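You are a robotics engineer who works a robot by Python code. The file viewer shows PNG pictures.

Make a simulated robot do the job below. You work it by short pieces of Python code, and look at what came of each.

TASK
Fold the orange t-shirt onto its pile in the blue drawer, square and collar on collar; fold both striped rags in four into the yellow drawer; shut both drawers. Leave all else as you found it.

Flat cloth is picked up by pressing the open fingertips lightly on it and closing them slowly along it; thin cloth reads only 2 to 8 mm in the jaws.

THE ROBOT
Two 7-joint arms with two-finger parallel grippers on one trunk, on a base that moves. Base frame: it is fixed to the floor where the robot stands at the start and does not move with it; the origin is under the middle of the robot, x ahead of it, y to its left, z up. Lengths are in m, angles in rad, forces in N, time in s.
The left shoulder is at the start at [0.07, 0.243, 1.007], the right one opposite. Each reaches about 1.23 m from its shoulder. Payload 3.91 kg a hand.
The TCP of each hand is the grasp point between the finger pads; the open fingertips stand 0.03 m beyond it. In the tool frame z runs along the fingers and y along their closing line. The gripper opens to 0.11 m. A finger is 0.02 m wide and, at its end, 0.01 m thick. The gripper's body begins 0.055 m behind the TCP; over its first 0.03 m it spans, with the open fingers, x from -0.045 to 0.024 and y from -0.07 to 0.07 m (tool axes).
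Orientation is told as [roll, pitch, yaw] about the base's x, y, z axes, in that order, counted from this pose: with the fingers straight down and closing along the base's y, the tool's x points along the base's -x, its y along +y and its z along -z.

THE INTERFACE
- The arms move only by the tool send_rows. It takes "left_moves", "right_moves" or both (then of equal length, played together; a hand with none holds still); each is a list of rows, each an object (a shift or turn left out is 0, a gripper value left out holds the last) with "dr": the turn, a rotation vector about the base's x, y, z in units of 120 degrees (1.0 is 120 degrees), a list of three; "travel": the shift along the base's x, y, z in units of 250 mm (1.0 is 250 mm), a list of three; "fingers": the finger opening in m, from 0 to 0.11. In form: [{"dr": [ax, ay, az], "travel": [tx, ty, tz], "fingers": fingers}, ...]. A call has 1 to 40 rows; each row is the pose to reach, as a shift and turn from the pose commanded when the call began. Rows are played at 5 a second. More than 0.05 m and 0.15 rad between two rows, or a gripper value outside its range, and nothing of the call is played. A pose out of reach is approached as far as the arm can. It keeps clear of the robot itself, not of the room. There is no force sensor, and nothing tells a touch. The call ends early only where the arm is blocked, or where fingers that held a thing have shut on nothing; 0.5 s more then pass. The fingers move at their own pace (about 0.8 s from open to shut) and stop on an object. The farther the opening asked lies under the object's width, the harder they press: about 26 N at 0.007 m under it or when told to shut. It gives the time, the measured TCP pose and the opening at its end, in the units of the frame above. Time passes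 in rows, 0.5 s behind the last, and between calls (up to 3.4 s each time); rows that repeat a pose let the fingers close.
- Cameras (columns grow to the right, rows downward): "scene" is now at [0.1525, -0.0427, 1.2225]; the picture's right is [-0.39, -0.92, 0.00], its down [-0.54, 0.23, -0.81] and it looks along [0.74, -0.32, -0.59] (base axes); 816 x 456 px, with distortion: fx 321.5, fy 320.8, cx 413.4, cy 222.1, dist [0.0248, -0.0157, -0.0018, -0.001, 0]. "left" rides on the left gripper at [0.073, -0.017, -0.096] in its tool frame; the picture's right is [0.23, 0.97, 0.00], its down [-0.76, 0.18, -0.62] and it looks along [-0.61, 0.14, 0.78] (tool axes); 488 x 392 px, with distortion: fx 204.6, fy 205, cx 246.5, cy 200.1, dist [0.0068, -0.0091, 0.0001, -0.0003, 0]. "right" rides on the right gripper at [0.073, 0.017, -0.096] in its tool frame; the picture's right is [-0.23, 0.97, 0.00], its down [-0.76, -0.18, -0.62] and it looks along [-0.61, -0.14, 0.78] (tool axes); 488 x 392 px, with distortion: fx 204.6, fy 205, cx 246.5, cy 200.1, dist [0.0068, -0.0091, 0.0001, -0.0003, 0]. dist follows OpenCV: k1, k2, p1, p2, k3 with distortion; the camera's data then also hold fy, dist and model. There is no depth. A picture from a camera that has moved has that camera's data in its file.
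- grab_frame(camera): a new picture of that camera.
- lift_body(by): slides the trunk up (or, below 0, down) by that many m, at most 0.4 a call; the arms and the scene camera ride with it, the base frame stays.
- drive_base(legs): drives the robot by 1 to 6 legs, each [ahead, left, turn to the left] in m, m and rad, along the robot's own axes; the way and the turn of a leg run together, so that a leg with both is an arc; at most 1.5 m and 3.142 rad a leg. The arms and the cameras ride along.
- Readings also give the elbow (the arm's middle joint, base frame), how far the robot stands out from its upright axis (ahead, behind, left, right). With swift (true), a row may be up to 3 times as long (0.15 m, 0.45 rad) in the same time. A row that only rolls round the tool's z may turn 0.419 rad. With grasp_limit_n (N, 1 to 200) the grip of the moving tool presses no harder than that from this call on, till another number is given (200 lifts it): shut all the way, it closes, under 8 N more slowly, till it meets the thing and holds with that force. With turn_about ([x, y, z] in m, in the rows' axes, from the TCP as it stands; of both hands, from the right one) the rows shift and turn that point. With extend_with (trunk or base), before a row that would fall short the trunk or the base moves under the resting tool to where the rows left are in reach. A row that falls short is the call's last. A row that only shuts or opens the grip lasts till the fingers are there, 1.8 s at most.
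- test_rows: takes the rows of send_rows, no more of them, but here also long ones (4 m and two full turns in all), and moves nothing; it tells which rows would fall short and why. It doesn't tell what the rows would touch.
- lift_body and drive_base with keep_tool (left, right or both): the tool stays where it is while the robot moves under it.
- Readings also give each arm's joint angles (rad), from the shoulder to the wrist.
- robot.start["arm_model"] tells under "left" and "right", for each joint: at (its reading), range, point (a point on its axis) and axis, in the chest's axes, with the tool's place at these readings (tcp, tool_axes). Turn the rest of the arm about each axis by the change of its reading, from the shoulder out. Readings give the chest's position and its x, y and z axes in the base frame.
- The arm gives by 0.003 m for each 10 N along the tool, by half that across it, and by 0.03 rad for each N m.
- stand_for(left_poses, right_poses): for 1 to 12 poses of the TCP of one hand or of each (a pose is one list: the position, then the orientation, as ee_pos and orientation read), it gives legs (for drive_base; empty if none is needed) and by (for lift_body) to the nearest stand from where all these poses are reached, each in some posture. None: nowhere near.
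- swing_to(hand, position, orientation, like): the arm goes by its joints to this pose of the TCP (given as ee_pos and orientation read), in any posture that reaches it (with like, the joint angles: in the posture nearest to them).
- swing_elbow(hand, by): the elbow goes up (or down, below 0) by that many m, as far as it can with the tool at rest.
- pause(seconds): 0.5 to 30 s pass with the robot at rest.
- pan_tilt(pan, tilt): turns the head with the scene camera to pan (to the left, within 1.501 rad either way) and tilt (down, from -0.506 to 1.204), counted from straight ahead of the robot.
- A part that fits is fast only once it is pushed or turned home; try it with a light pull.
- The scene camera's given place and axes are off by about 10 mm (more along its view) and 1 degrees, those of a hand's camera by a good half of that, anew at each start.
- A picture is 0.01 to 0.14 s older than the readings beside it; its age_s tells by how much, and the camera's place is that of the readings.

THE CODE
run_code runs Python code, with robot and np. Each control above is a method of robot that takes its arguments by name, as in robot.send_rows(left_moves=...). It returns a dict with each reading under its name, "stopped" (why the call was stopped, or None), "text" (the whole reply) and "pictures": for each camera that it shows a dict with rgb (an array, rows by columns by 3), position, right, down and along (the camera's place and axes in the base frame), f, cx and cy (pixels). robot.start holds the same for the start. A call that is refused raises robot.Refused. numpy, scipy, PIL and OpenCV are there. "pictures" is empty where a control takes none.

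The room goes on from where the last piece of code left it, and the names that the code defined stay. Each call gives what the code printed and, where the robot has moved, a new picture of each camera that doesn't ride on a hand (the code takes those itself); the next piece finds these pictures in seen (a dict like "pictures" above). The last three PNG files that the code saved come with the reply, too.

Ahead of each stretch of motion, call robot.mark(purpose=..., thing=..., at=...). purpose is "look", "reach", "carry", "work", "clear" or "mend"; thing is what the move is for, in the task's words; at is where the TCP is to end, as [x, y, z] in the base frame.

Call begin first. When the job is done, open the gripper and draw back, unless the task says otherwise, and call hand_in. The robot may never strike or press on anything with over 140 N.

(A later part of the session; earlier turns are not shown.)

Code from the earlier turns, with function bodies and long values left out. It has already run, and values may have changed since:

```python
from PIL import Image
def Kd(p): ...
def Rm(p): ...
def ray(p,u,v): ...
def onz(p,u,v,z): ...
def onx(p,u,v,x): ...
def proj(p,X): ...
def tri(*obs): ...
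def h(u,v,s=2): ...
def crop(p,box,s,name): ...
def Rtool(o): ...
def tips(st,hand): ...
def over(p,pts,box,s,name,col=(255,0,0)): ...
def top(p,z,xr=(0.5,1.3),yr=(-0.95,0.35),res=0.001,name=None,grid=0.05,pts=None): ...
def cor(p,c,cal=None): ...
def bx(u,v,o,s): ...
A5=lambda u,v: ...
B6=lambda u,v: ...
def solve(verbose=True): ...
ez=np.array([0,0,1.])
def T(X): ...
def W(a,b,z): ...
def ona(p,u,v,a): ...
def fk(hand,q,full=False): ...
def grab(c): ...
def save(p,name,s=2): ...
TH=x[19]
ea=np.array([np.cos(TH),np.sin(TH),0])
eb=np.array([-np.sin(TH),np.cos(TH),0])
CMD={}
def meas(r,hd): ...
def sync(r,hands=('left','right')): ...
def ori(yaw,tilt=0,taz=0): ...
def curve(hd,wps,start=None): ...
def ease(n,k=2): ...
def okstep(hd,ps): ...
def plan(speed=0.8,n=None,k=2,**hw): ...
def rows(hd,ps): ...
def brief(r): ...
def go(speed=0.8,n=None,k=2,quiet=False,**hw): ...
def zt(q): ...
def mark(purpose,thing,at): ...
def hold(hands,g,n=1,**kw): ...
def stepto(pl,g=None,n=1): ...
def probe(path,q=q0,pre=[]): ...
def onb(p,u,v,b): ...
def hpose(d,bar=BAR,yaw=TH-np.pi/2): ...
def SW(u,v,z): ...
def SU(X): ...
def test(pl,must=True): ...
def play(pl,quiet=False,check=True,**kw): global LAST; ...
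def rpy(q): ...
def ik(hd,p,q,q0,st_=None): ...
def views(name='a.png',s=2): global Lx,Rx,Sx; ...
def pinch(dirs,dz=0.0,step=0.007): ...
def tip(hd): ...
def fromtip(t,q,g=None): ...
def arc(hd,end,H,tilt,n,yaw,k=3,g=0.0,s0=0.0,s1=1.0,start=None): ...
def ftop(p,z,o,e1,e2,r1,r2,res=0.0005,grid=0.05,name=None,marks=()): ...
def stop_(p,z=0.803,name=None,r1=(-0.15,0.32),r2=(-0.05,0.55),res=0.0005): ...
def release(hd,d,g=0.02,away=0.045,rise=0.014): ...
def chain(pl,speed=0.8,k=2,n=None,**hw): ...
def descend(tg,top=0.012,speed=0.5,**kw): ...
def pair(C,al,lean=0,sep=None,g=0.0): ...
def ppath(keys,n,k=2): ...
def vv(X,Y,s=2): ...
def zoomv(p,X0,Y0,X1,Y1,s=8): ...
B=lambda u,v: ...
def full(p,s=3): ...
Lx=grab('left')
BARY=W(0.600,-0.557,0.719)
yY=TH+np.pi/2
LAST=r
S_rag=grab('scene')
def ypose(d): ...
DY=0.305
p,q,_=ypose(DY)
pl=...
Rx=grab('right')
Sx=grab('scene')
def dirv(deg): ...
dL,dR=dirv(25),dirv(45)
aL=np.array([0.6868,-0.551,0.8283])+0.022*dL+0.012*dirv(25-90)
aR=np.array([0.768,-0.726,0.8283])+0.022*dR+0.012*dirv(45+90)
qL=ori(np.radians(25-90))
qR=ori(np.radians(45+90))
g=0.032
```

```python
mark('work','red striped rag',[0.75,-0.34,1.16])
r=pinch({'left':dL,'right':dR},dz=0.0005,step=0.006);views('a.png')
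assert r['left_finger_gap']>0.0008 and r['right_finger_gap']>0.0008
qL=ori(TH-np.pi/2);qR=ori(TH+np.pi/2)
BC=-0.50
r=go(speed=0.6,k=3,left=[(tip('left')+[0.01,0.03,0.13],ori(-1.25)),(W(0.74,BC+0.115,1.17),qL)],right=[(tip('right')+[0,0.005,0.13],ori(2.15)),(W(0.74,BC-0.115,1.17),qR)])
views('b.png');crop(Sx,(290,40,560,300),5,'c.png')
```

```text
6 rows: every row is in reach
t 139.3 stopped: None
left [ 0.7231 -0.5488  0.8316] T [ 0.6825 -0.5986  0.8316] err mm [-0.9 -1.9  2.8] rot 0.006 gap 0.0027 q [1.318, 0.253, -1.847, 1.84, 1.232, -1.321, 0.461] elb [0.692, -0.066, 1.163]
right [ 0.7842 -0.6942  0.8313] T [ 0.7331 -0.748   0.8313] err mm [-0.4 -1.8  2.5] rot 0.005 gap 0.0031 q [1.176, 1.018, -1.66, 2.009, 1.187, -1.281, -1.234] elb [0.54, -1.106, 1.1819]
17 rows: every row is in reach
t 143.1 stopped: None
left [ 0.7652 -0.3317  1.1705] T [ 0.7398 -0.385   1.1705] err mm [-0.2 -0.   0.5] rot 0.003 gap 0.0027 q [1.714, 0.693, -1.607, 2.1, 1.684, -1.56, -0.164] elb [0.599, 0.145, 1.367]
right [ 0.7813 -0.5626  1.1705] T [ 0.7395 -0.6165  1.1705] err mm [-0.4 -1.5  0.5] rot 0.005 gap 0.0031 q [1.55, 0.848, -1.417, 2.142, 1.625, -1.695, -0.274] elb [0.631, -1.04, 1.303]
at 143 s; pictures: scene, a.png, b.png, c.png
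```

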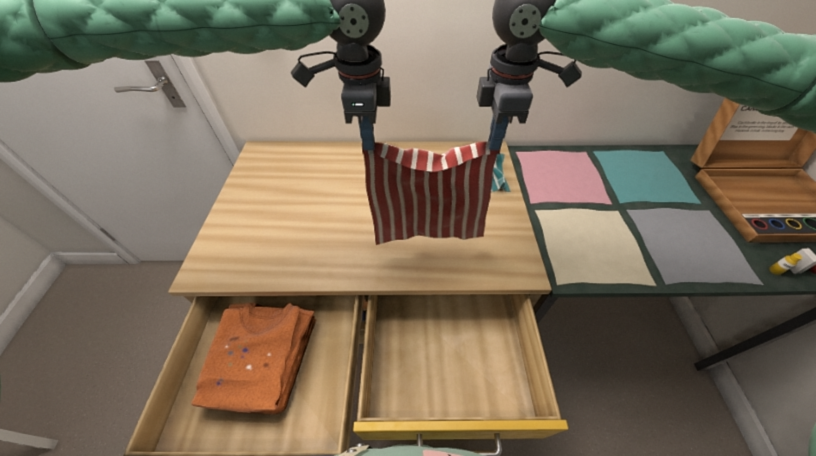

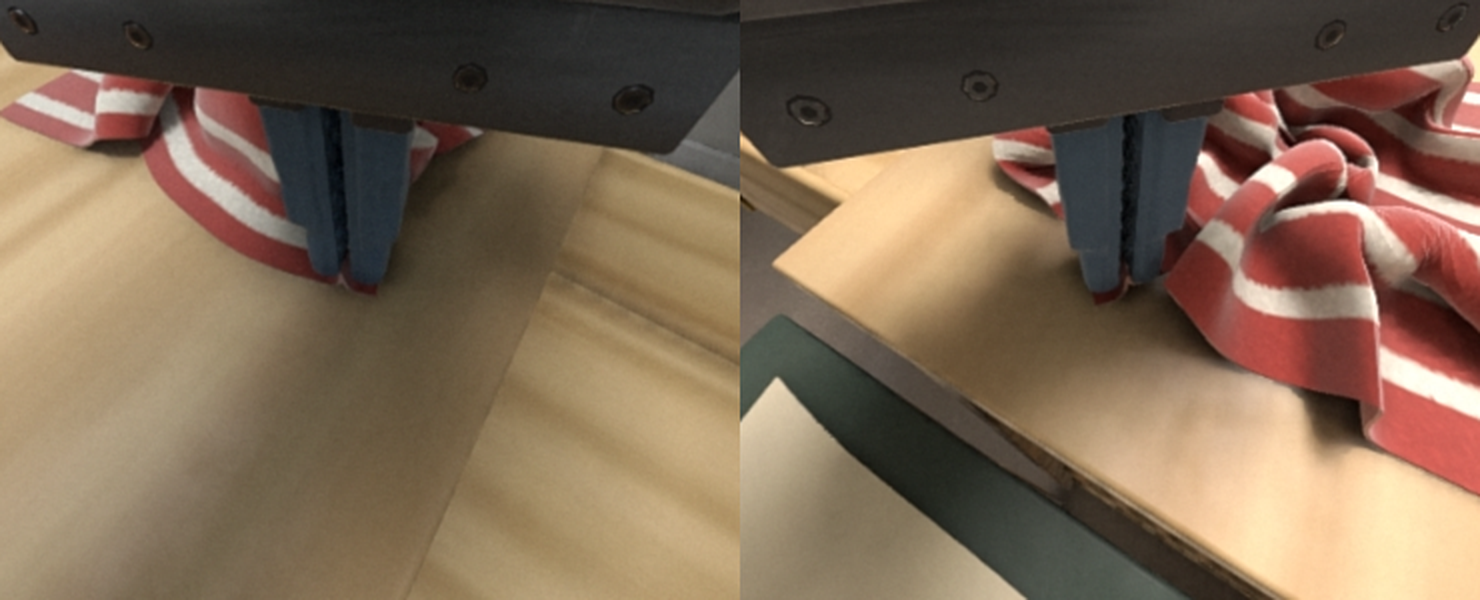

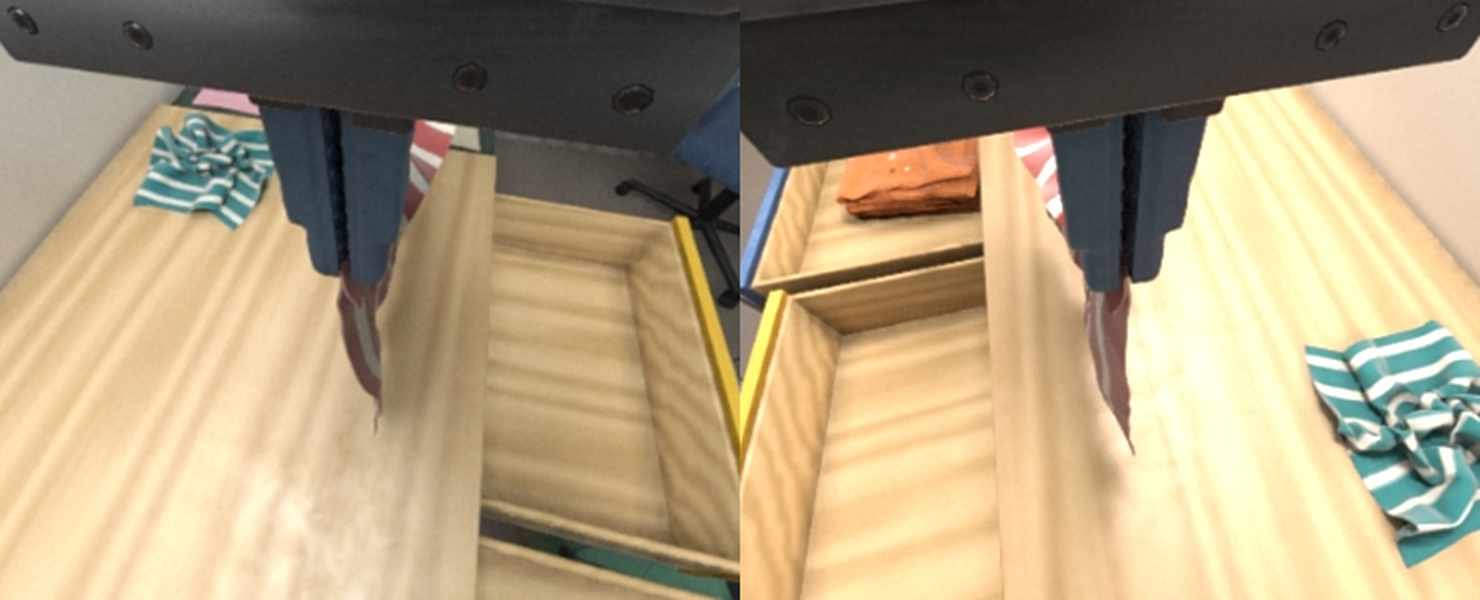

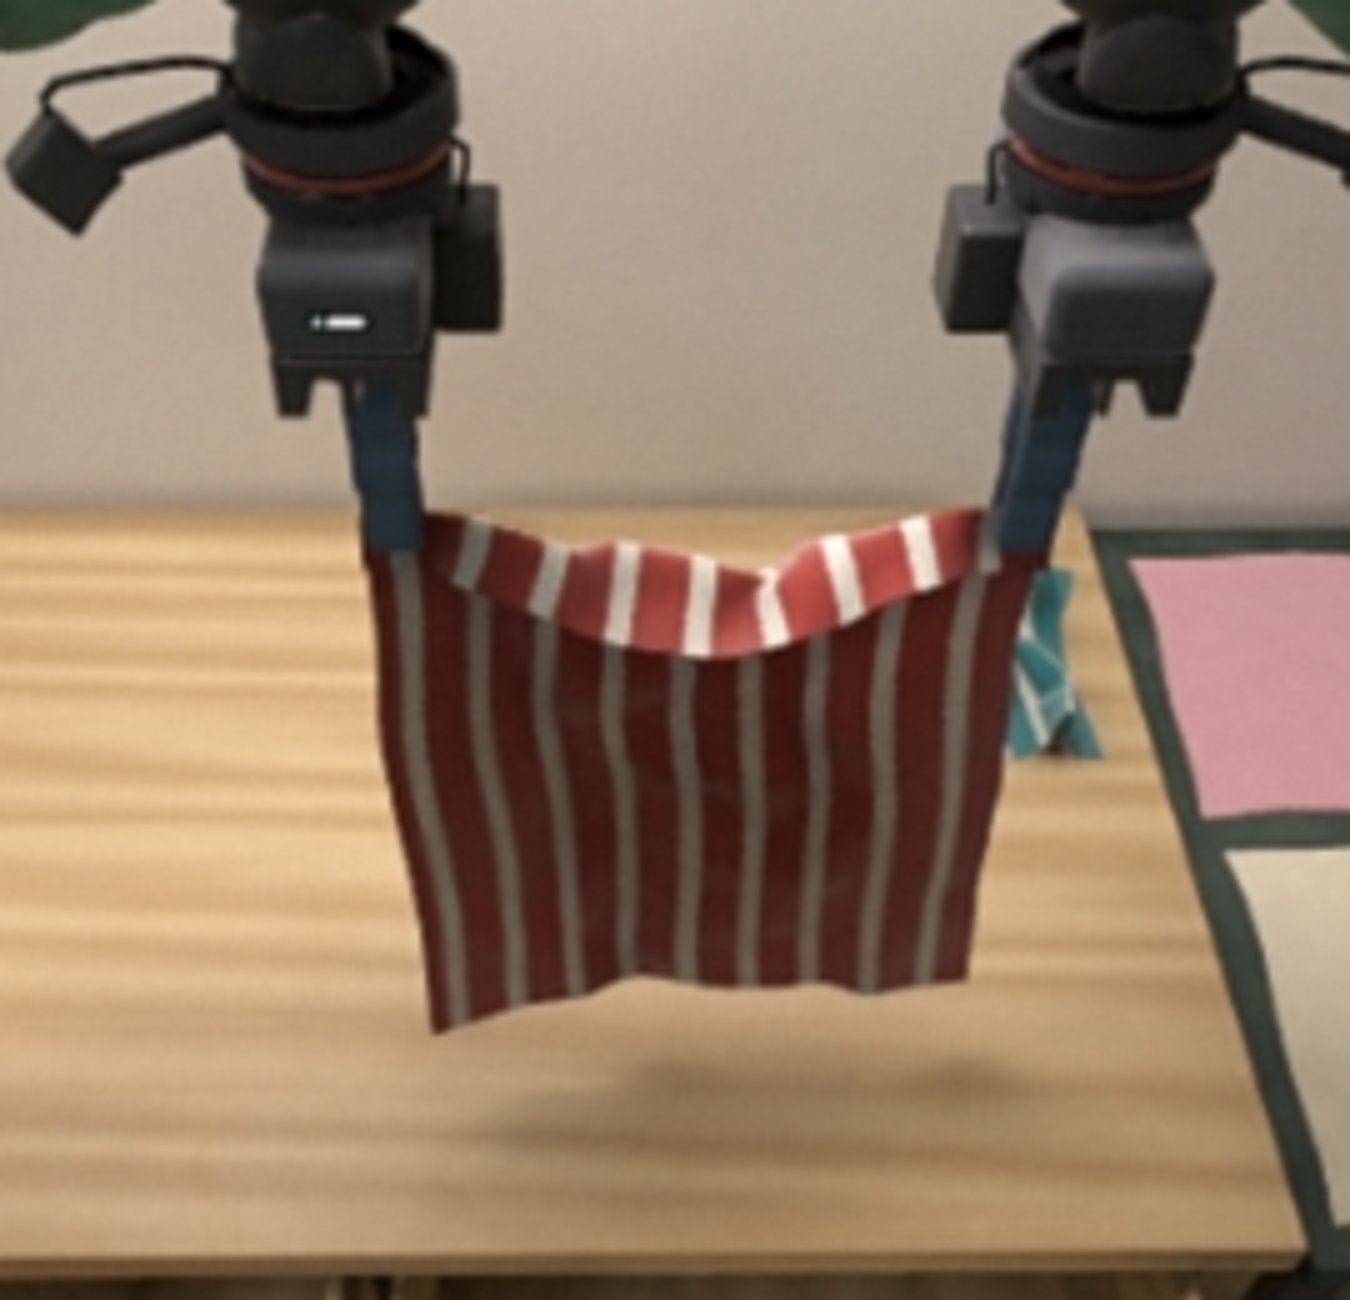

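```python
B=lambda u,v:bx(u,v,(290,40),5)
cl=tri((Sx,*B(433,1033)),(Lx,*vv(376,433)));cr=tri((Sx,*B(967,981)),(Rx,*vv(1134,455)))
print(T(cl[0]),cl[1],T(cr[0]),cr[1],np.linalg.norm(cl[0]-cr[0]));print(T(tip('left')),T(tip('right')))
for uv in [(380,700),(412,700),(480,700),(545,700),(615,700),(682,700),(750,700),(817,700),(883,700),(955,700),(1010,700)]: print(T(ona(Sx,*B(*uv),0.745)))
```

```text
[ 0.7227 -0.3763  0.842 ] [0.002, 0.002] [ 0.749  -0.6452  0.8504] [0.0029, 0.0029] 0.27035460047870463
[ 0.74  -0.385  1.14 ] [ 0.74  -0.615  1.14 ]
[ 0.745  -0.369   1.0502]
[ 0.745  -0.3823  1.0502]
[ 0.745  -0.4105  1.0502]
[ 0.745  -0.4374  1.0502]
[ 0.745  -0.4665  1.0501]
[ 0.745  -0.4943  1.0501]
[ 0.745  -0.5226  1.05  ]
[ 0.745  -0.5505  1.0499]
[ 0.745  -0.578   1.0498]
[ 0.745  -0.608   1.0496]
[ 0.745  -0.6309  1.0495]
at 143 s; pictures: none, as the robot has not moved
```

```python
AL=TH+np.pi/2
def key(a,b,z,sep,lean=0,al=None): return [*W(a,b,z),AL if al is None else al,lean,sep]
SEP=0.244;BC=-0.47
K=[key(0.74,-0.50,1.14,0.23),key(0.70,-0.48,1.118,SEP),key(0.705,BC,1.095,SEP),key(0.75,BC,1.078,SEP),key(0.815,BC,1.02,SEP),key(0.905,BC,0.925,SEP)]
mark('work','red striped rag',W(0.905,BC+.122,0.955))
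play(ppath(K,20,2))
views('a.png');crop(Sx,(290,80,560,310),5,'b.png')
def ttop(p,z=0.802,name=None,r1=(0.62,1.0),r2=(0.28,0.68),res=0.0006): return ftop(p,z,[0,0],ea,-eb,r1,r2,res,name=name)
Image.fromarray(np.hstack([ttop(c,res=0.0008) for c in(Sx,Lx,Rx)])).save('c.png')
```

```text
20 rows: every row is in reach
t 148.2 stopped: None
left [ 0.9272 -0.2836  0.9555] T [ 0.9048 -0.3485  0.9555] err mm [-0.2 -0.5  0.5] rot 0.003 gap 0.0027 q [1.487, 0.616, -1.738, 1.688, 1.466, -1.36, -0.478] elb [0.627, 0.112, 1.261]
right [ 0.9439 -0.5275  0.9551] T [ 0.9042 -0.593   0.9551] err mm [-0.7 -1.   0.1] rot 0.002 gap 0.0031 q [1.346, 0.66, -1.546, 1.698, 1.368, -1.478, -0.525] elb [0.679, -0.957, 1.206]
at 148 s; pictures: scene, a.png, b.png, c.png
```

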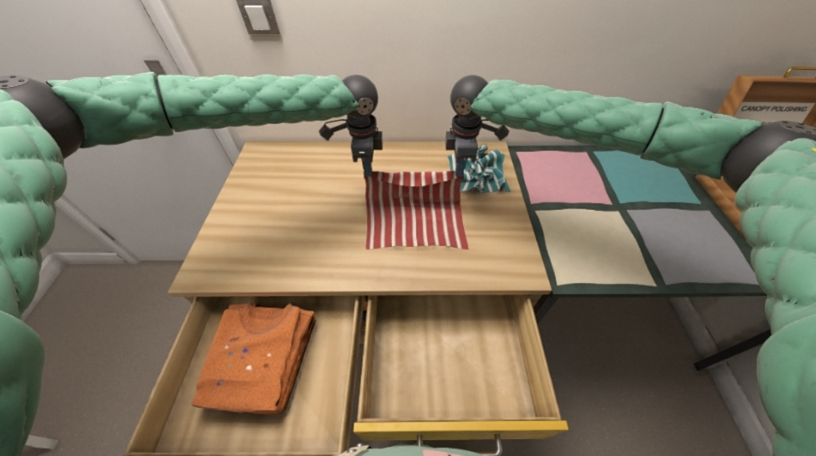

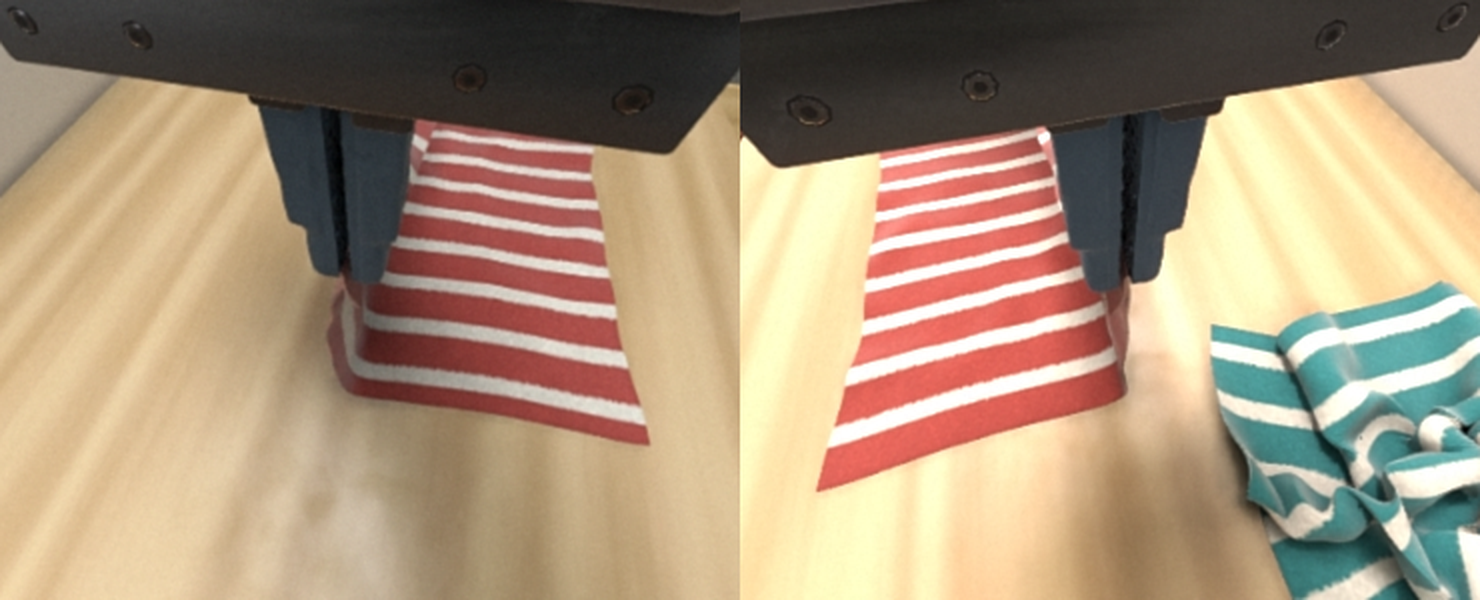

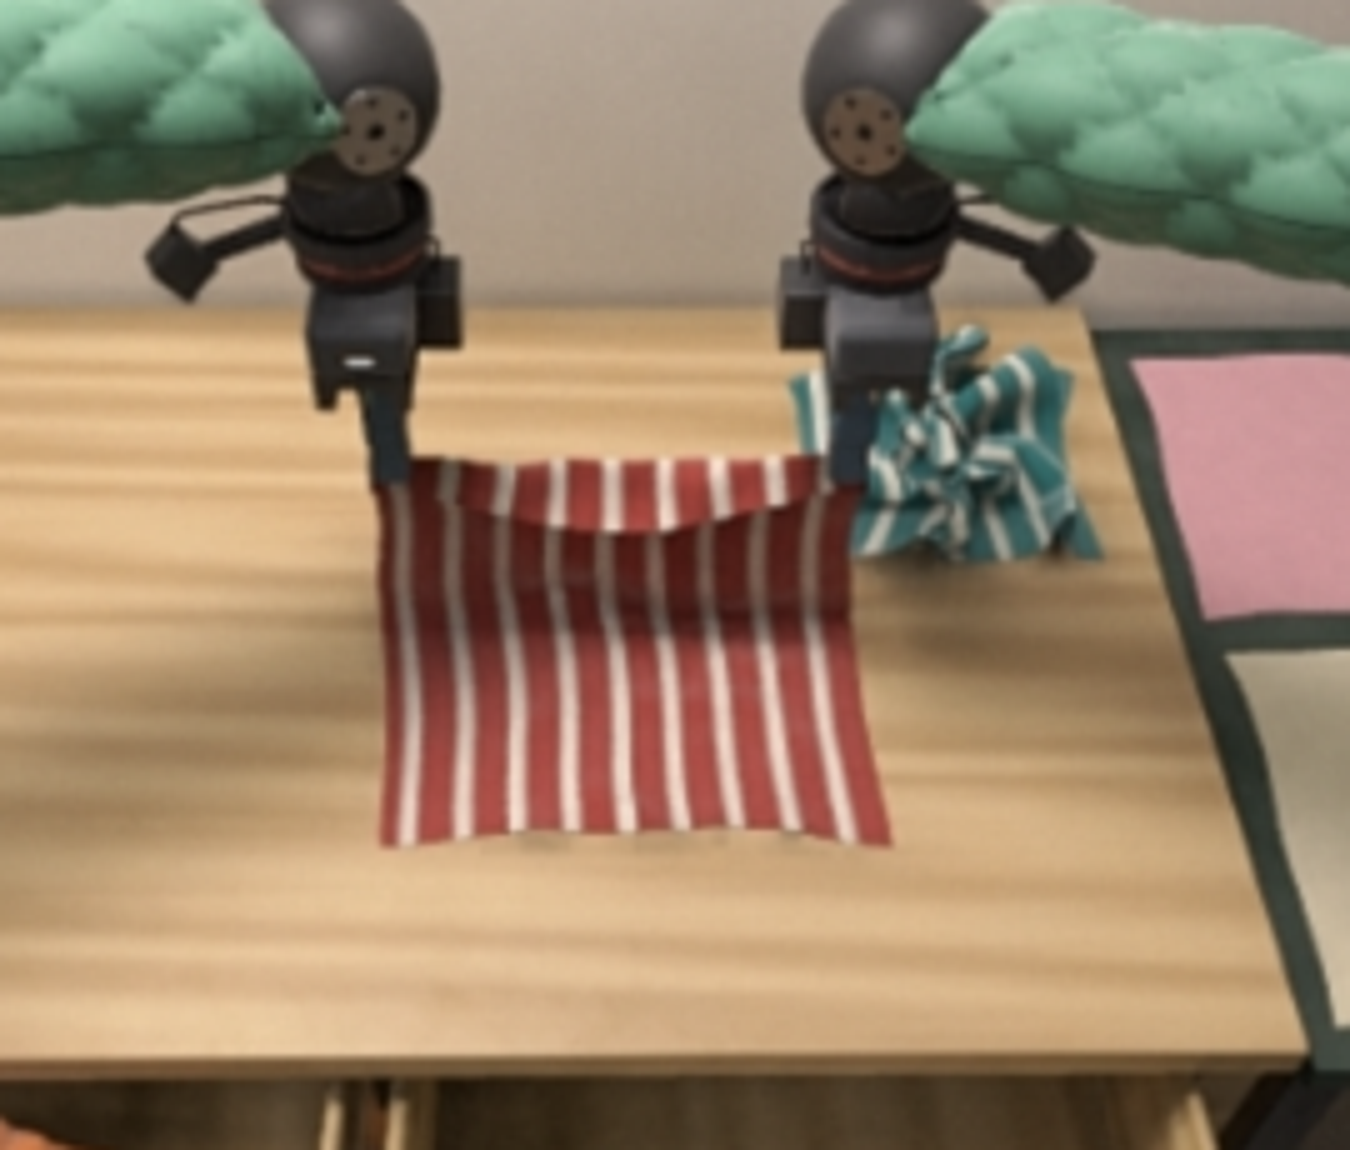

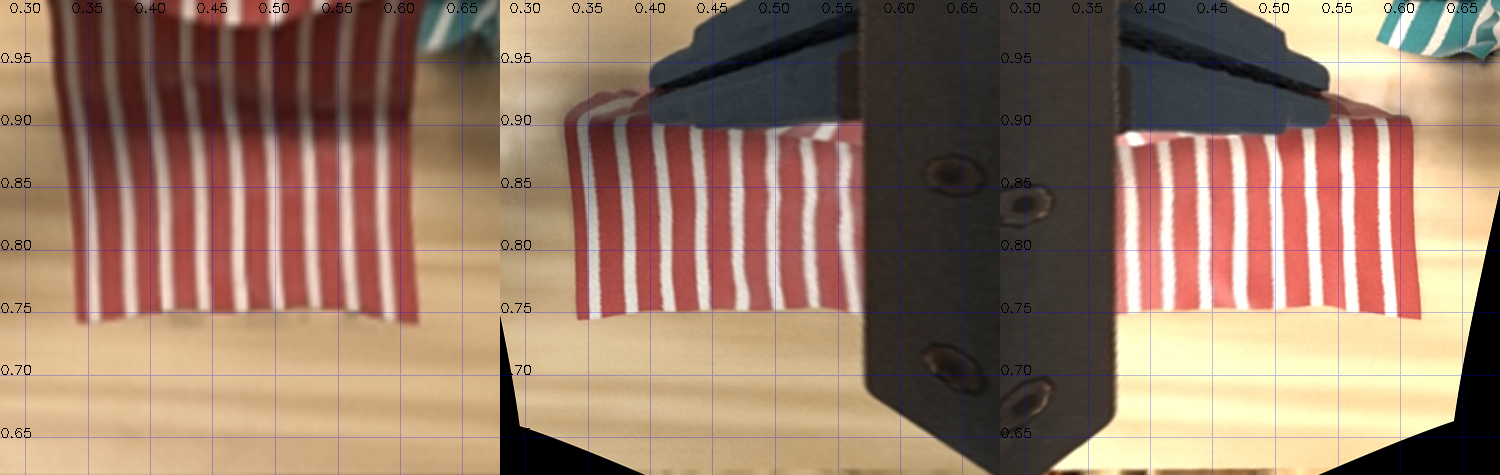

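```python
print(T(tip('left')),T(tip('right')),LAST['time'])
BC=-0.478
K=[key(0.905,-0.47,0.925,SEP),key(0.862,-0.474,0.905,SEP),key(0.812,BC,0.866,SEP),key(0.784,BC,0.832,SEP),key(0.780,BC,0.812,SEP)]
mark('work','red striped rag',W(0.78,BC+.122,0.842))
play(ppath(K,12,2))
views('a.png');crop(Sx,(290,120,560,310),5,'b.png')
Image.fromarray(np.hstack([ttop(c,0.804,res=0.0008) for c in(Sx,Lx,Rx)])).save('c.png')
```

```text
[ 0.905 -0.348  0.925] [ 0.905 -0.592  0.925] 148.2
12 rows: every row is in reach
t 151.0 stopped: None
left [ 0.8027 -0.3004  0.8431] T [ 0.7794 -0.3565  0.8431] err mm [-0.5 -0.5  1.1] rot 0.004 gap 0.0027 q [1.354, 0.665, -1.826, 1.894, 1.262, -1.262, -0.265] elb [0.6, 0.133, 1.201]
right [ 0.82   -0.5447  0.8424] T [ 0.7794 -0.6014  0.8424] err mm [-0.5 -1.4  0.4] rot 0.003 gap 0.0031 q [1.206, 0.75, -1.641, 1.911, 1.196, -1.365, -0.361] elb [0.635, -1.0, 1.154]
at 151 s; pictures: scene, a.png, b.png, c.png
```

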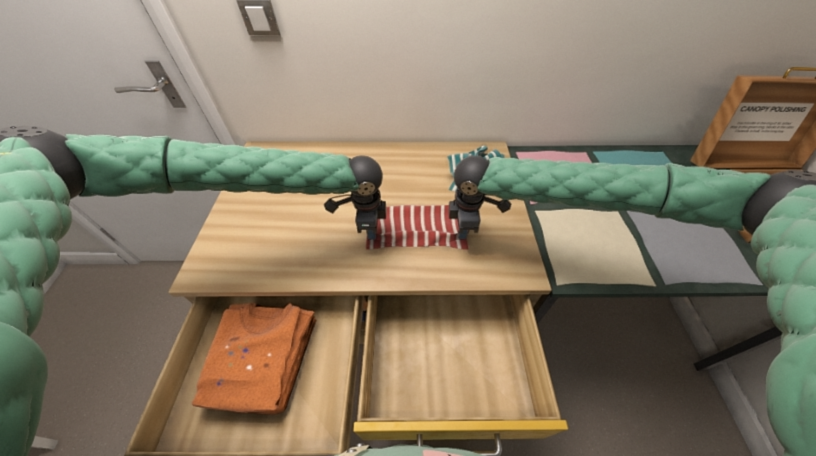

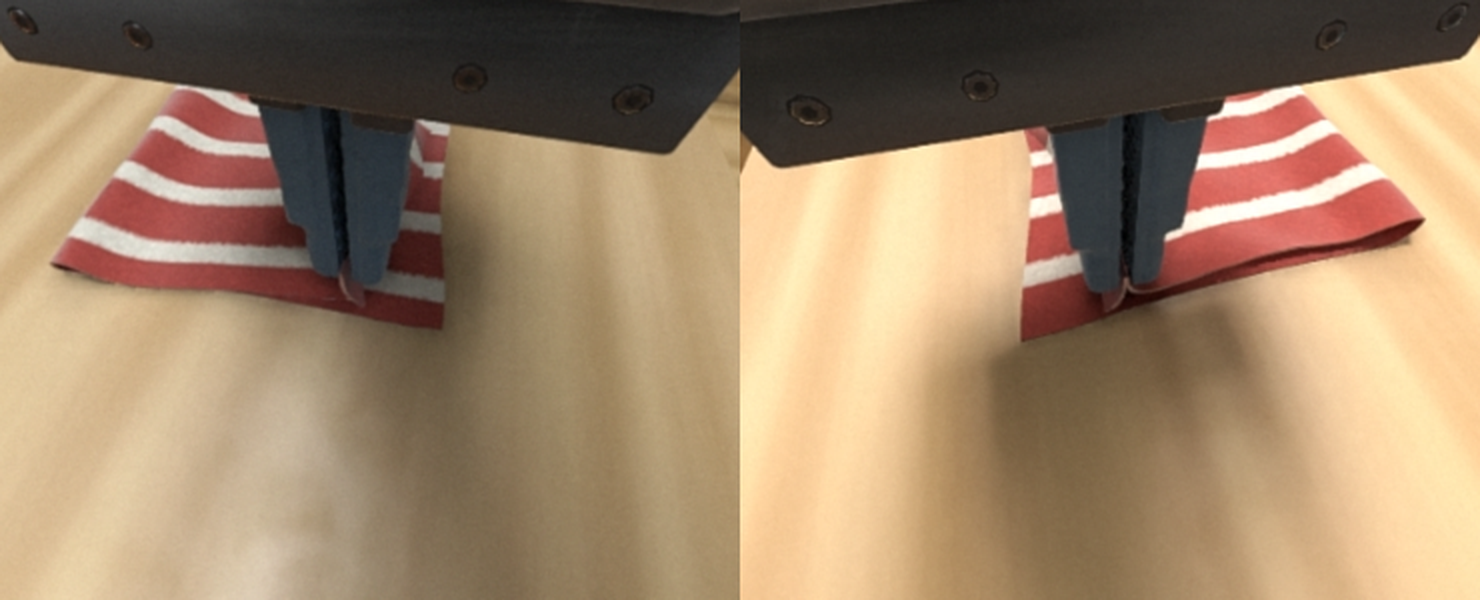

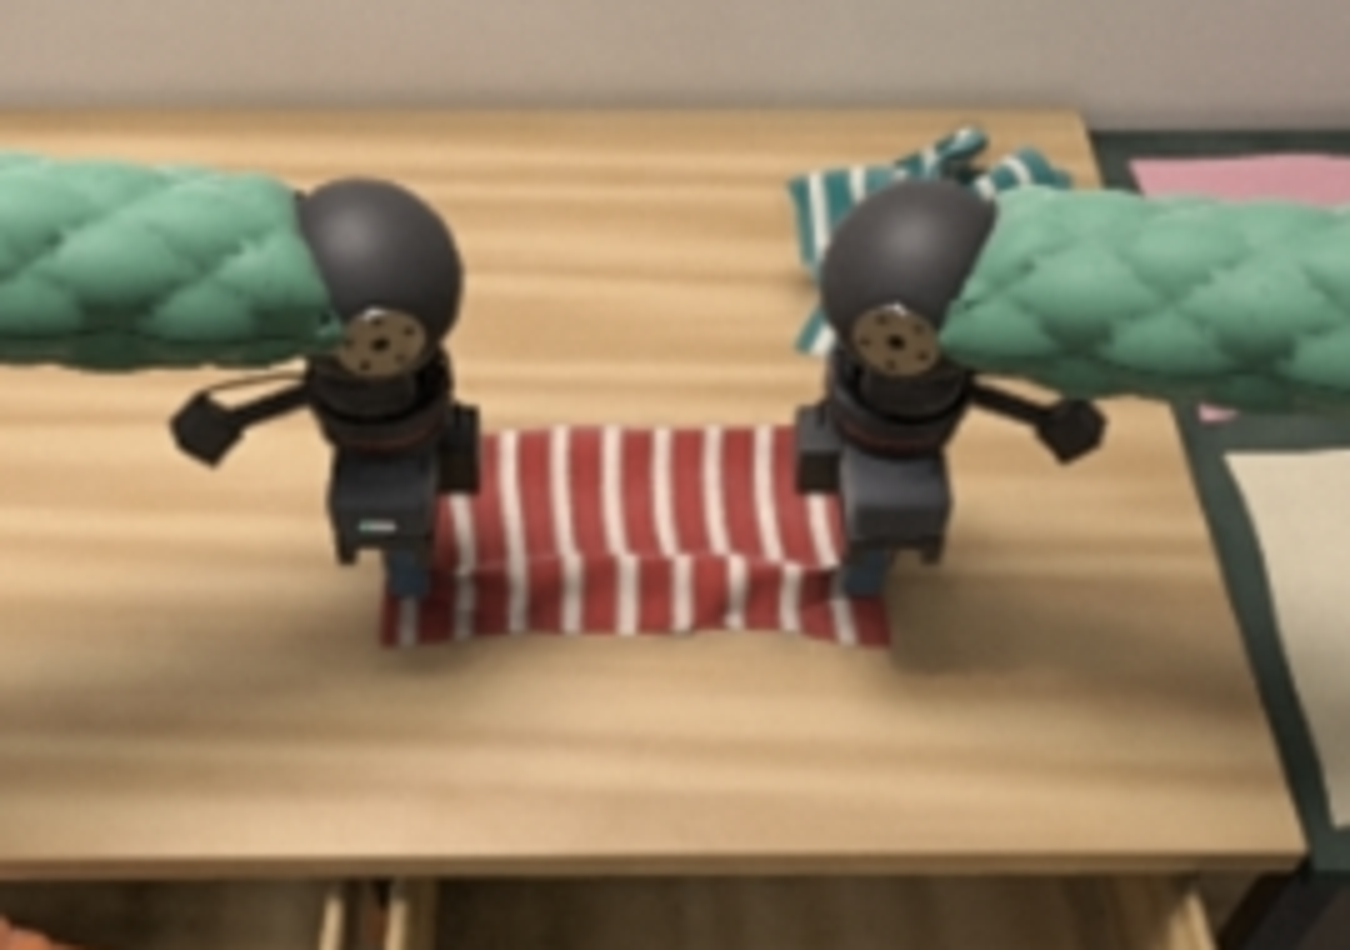

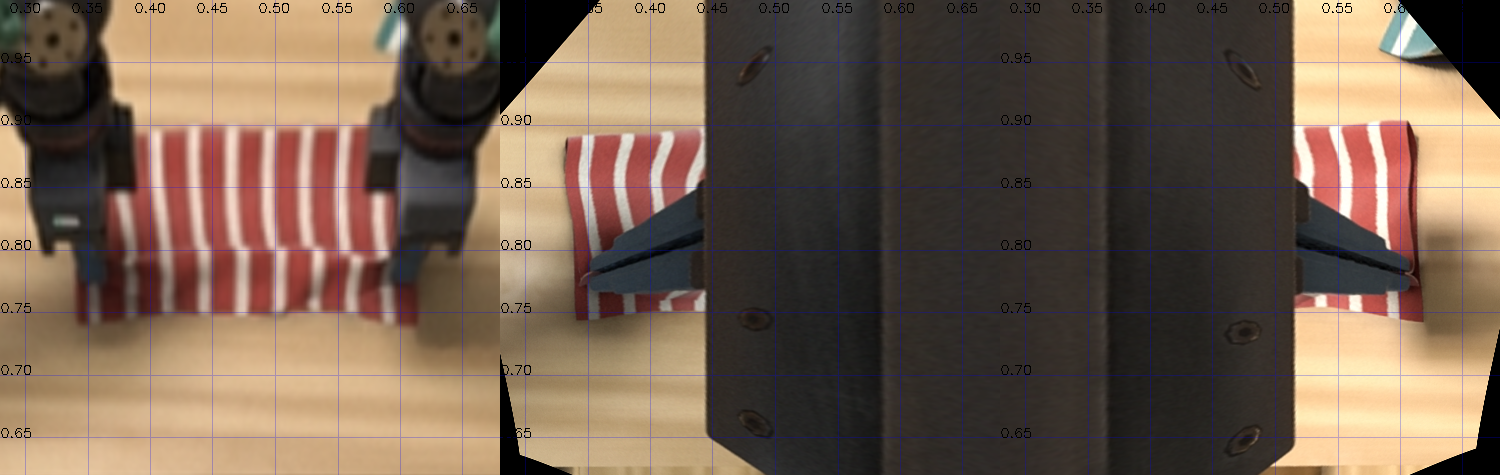

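```python
def letgo(d,g=0.036):
    pl={}
    for hd in('left','right'):
        p,q=CMD[hd];sh=d*(g-0.003)/2
        pl[hd]=[(p+sh*.15,q,g/2),(p+sh*.6,q,g),(p+sh,q,g),(p+sh*1.2+ez*.008,q,g),(p+sh*1.3+ez*.028,q,g)]
    return pl
pl=letgo(-ea)
qL2,qR2=ori(TH-np.pi),ori(TH)
pl=chain(pl,speed=0.9,left=[(W(0.80,-0.36,0.905),ori(TH-2.0),0.04),(W(0.895,-0.43,0.91),ori(TH-2.8),0.04),(W(0.895,-0.476,0.895),qL2,0.04)],right=[(W(0.75,-0.59,0.905),ori(TH+1.1),0.04),(W(0.745,-0.53,0.91),ori(TH+0.35),0.04),(W(0.755,-0.476,0.895),qR2,0.04)])
mark('reach','red striped rag',W(0.885,-0.476,0.83))
play(pl)
views('a.png');crop(Sx,(290,120,560,310),5,'b.png')
Image.fromarray(np.hstack([ttop(c,0.804,r1=(0.69,0.96),r2=(0.30,0.66),res=0.0007) for c in(Sx,Lx,Rx)])).save('c.png')
```

```text
19 rows: every row is in reach
t 155.7 stopped: None
left [ 0.9265 -0.4111  0.8953] T [ 0.8951 -0.4756  0.8953] err mm [0.1 0.4 0.3] rot 0.004 gap 0.0398 q [1.463, 0.393, -1.822, 1.576, 1.456, -1.279, -1.927] elb [0.683, 0.007, 1.241]
right [ 0.7862 -0.4225  0.895 ] T [ 0.7543 -0.4771  0.895 ] err mm [-0.6 -1.1  0. ] rot 0.002 gap 0.0388 q [1.127, 0.562, -1.47, 1.943, 1.159, -1.574, 1.36] elb [0.67, -0.912, 1.105]
at 156 s; pictures: scene, a.png, b.png, c.png
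```

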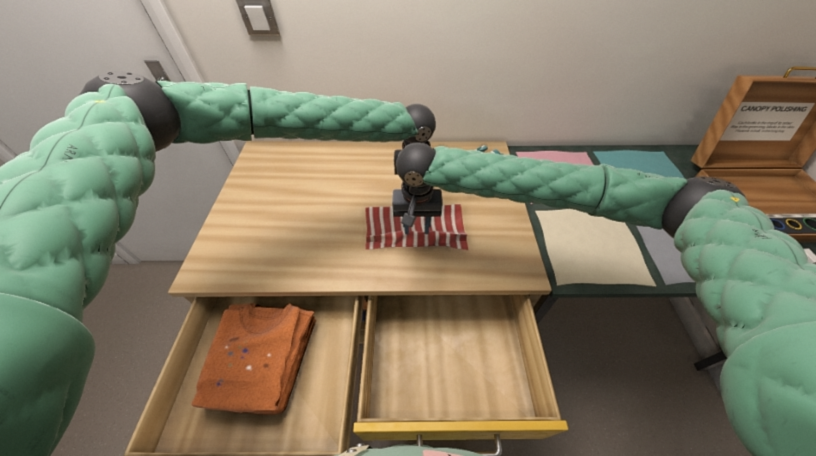

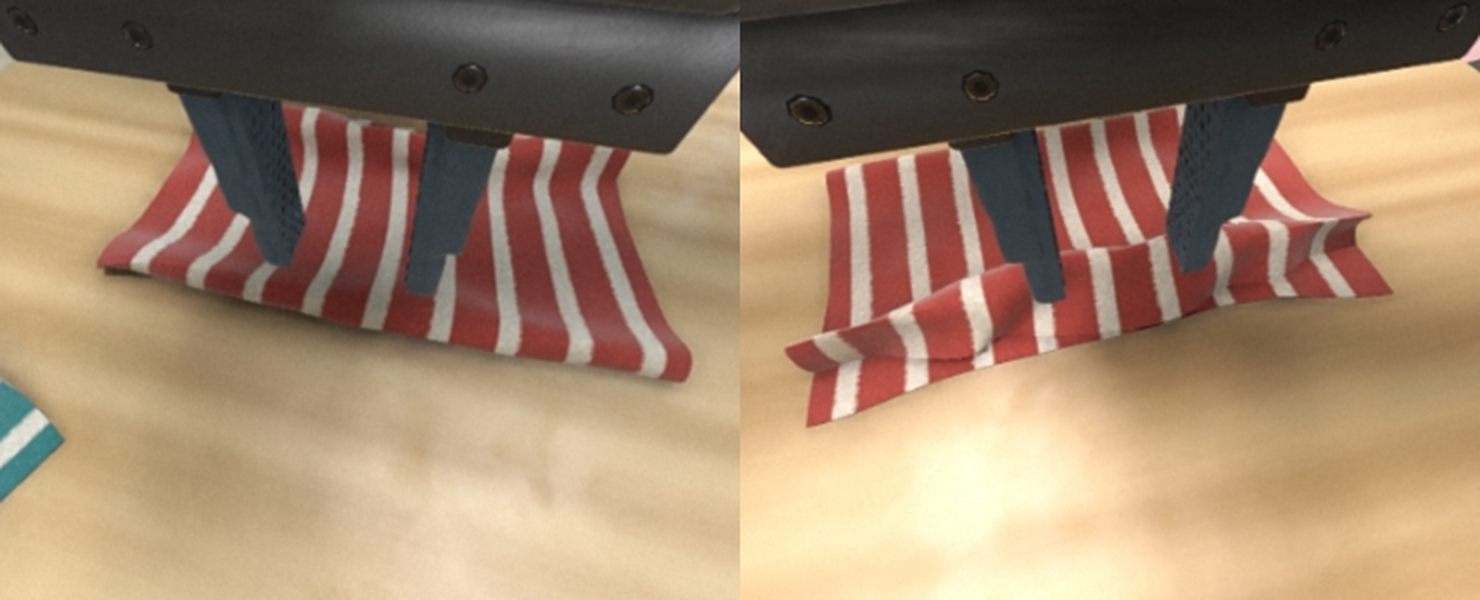

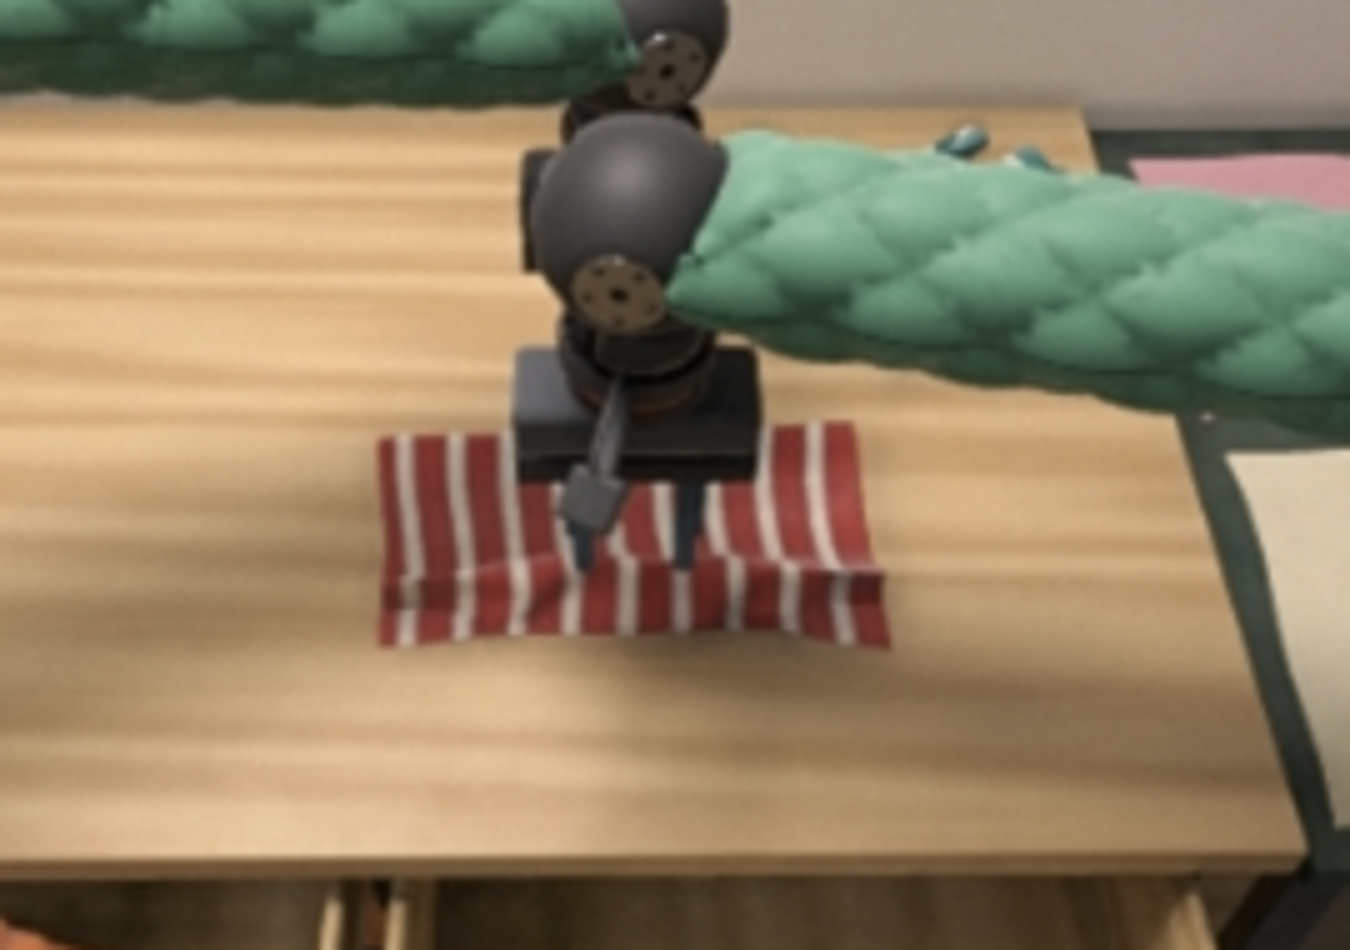

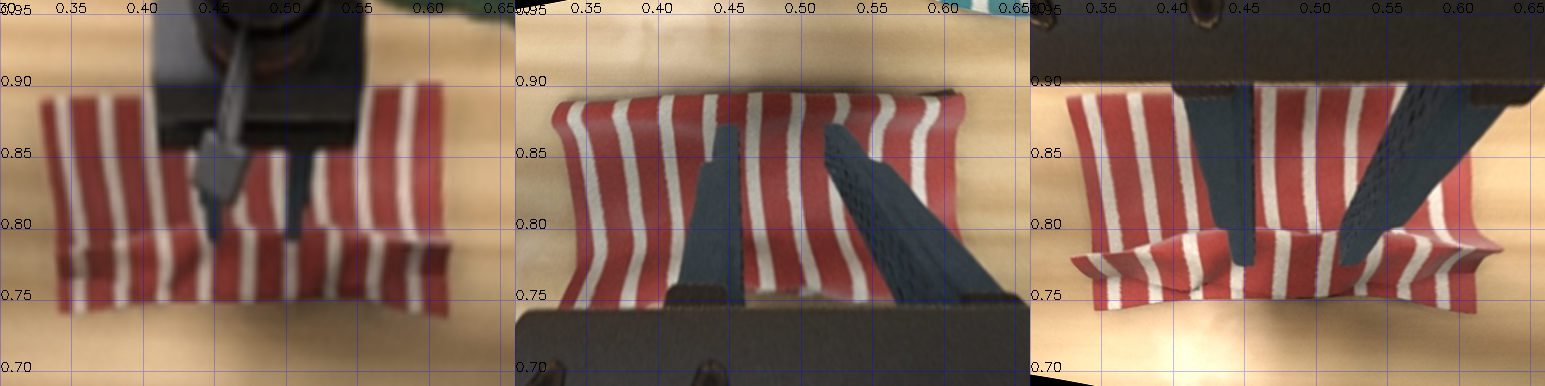

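```python
B=lambda u,v:bx(u,v,(290,120),5)
for n,a,b in [('crest mid',(628,557),(1098,250)),('edge mid',(628,634),(1111,336)),('crest L',(385,578),(786,350)),('crest R',(885,571),(1371,214)),('low L',(380,647),(807,428)),('low R',(891,649),(1394,293))]:
    X,e=tri((Sx,*B(*a)),(Rx,*vv(*b)));print(n,T(X),e)
for n,a,b in [('fold L',(378,440),(690,365)),('fold R',(853,424),(99,264))]:
    X,e=tri((Sx,*B(*a)),(Lx,*vv(*b)));print(n,T(X),e)
Image.fromarray(zoomv(Rx,770,190,1410,440,5)).save('a.png')
for sep in (0.125,0.115,0.108):
    test({'left':[(W(0.886,-0.476,0.83),qL2,None)],'right':[(W(0.886-sep,-0.476,0.83),qR2,None)]},False)
```

```text
crest mid [ 0.7808 -0.4744  0.8304] [0.0007, 0.0007]
edge mid [ 0.7539 -0.4742  0.7962] [0.0003, 0.0003]
crest L [ 0.7669 -0.3452  0.8285] [0.001, 0.001]
crest R [ 0.774  -0.6116  0.8251] [0.0003, 0.0003]
low L [ 0.7448 -0.3409  0.7973] [0.0003, 0.0003]
low R [ 0.7411 -0.6147  0.8006] [0.0006, 0.0006]
fold L [ 0.8828 -0.3296  0.8094] [0.0007, 0.0007]
fold R [ 0.8955 -0.6082  0.8089] [0.0001, 0.0001]
1 rows: every row is in reach
1 rows: every row is in reach
1 rows: every row is in reach
at 156 s; pictures: scene, a.png
```

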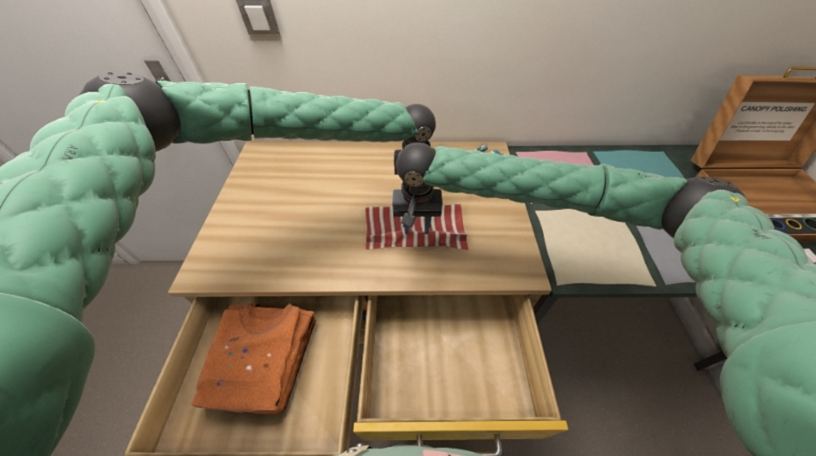

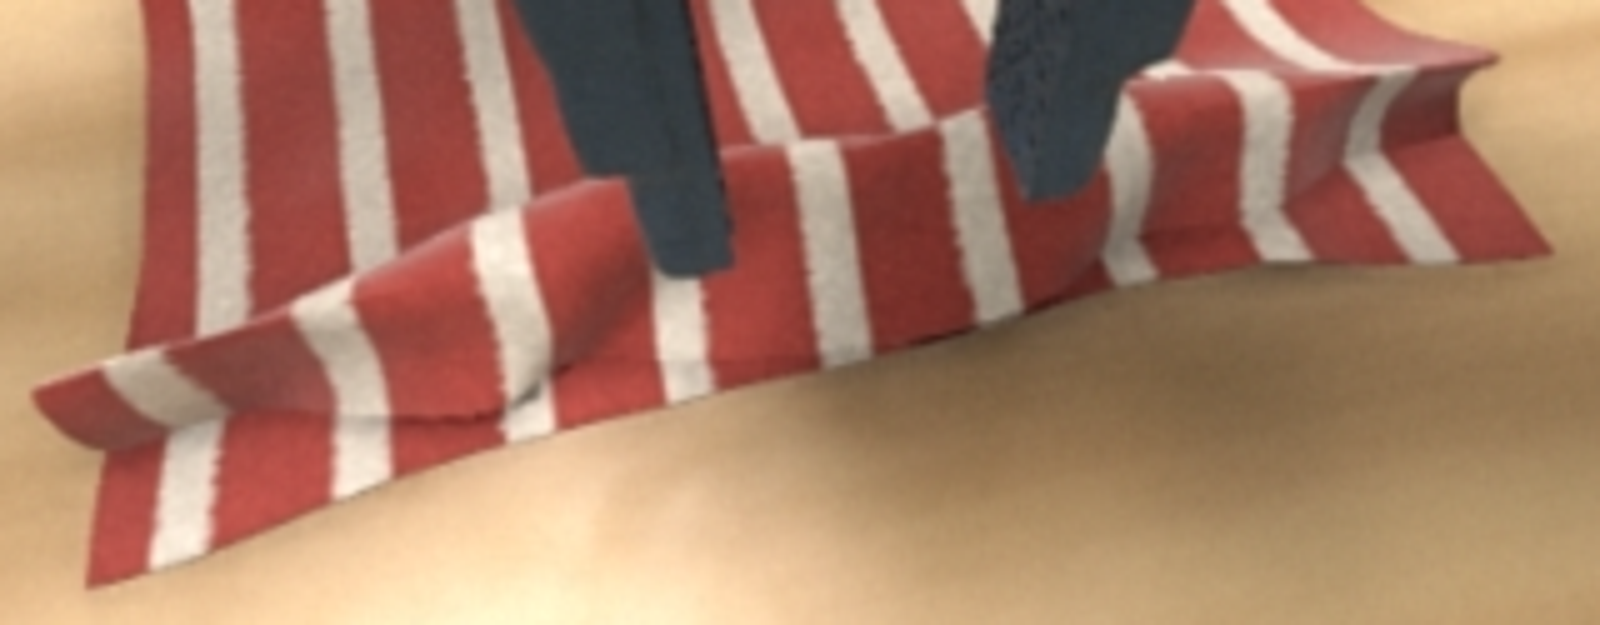

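```python
aL=W(0.884,-0.470,0.8298);aR=W(0.756,-0.478,0.8308)
mark('work','red striped rag',W(0.734,-0.478,0.831))
r=descend({'left':(aL,qL2,0.04),'right':(aR,qR2,0.04)},top=0.02)
views('a.png')
r=play({'right':[(aR-ea*d,qR2,0.04) for d in (0.004,0.011,0.018,0.023)]})
views('b.png');crop(Sx,(290,120,560,310),5,'c.png')
```

```text
6 rows: every row is in reach
t 157.4 stopped: None
left [ 0.9151 -0.4061  0.8321] T [ 0.8841 -0.4698  0.8321] err mm [0.1 0.2 2.3] rot 0.003 gap 0.0398 q [1.401, 0.386, -1.861, 1.548, 1.403, -1.216, -1.922] elb [0.679, 0.003, 1.209]
right [ 0.7869 -0.4244  0.8324] T [ 0.7549 -0.479   0.8324] err mm [-1.  -1.1  1.6] rot 0.002 gap 0.0388 q [1.065, 0.553, -1.503, 1.881, 1.089, -1.51, 1.328] elb [0.658, -0.909, 1.076]
4 rows: every row is in reach
t 158.7 stopped: None
left [ 0.9153 -0.4061  0.832 ] T [ 0.8843 -0.4699  0.832 ] err mm [0.3 0.2 2.2] rot 0.003 gap 0.0398 q [1.401, 0.386, -1.861, 1.548, 1.403, -1.216, -1.923] elb [0.679, 0.003, 1.209]
right [ 0.7644 -0.4263  0.8313] T [ 0.7323 -0.4793  0.8313] err mm [-0.6 -1.4  0.5] rot 0.003 gap 0.0388 q [1.061, 0.565, -1.52, 1.929, 1.077, -1.51, 1.367] elb [0.654, -0.915, 1.075]
at 159 s; pictures: scene, a.png, b.png, c.png
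```

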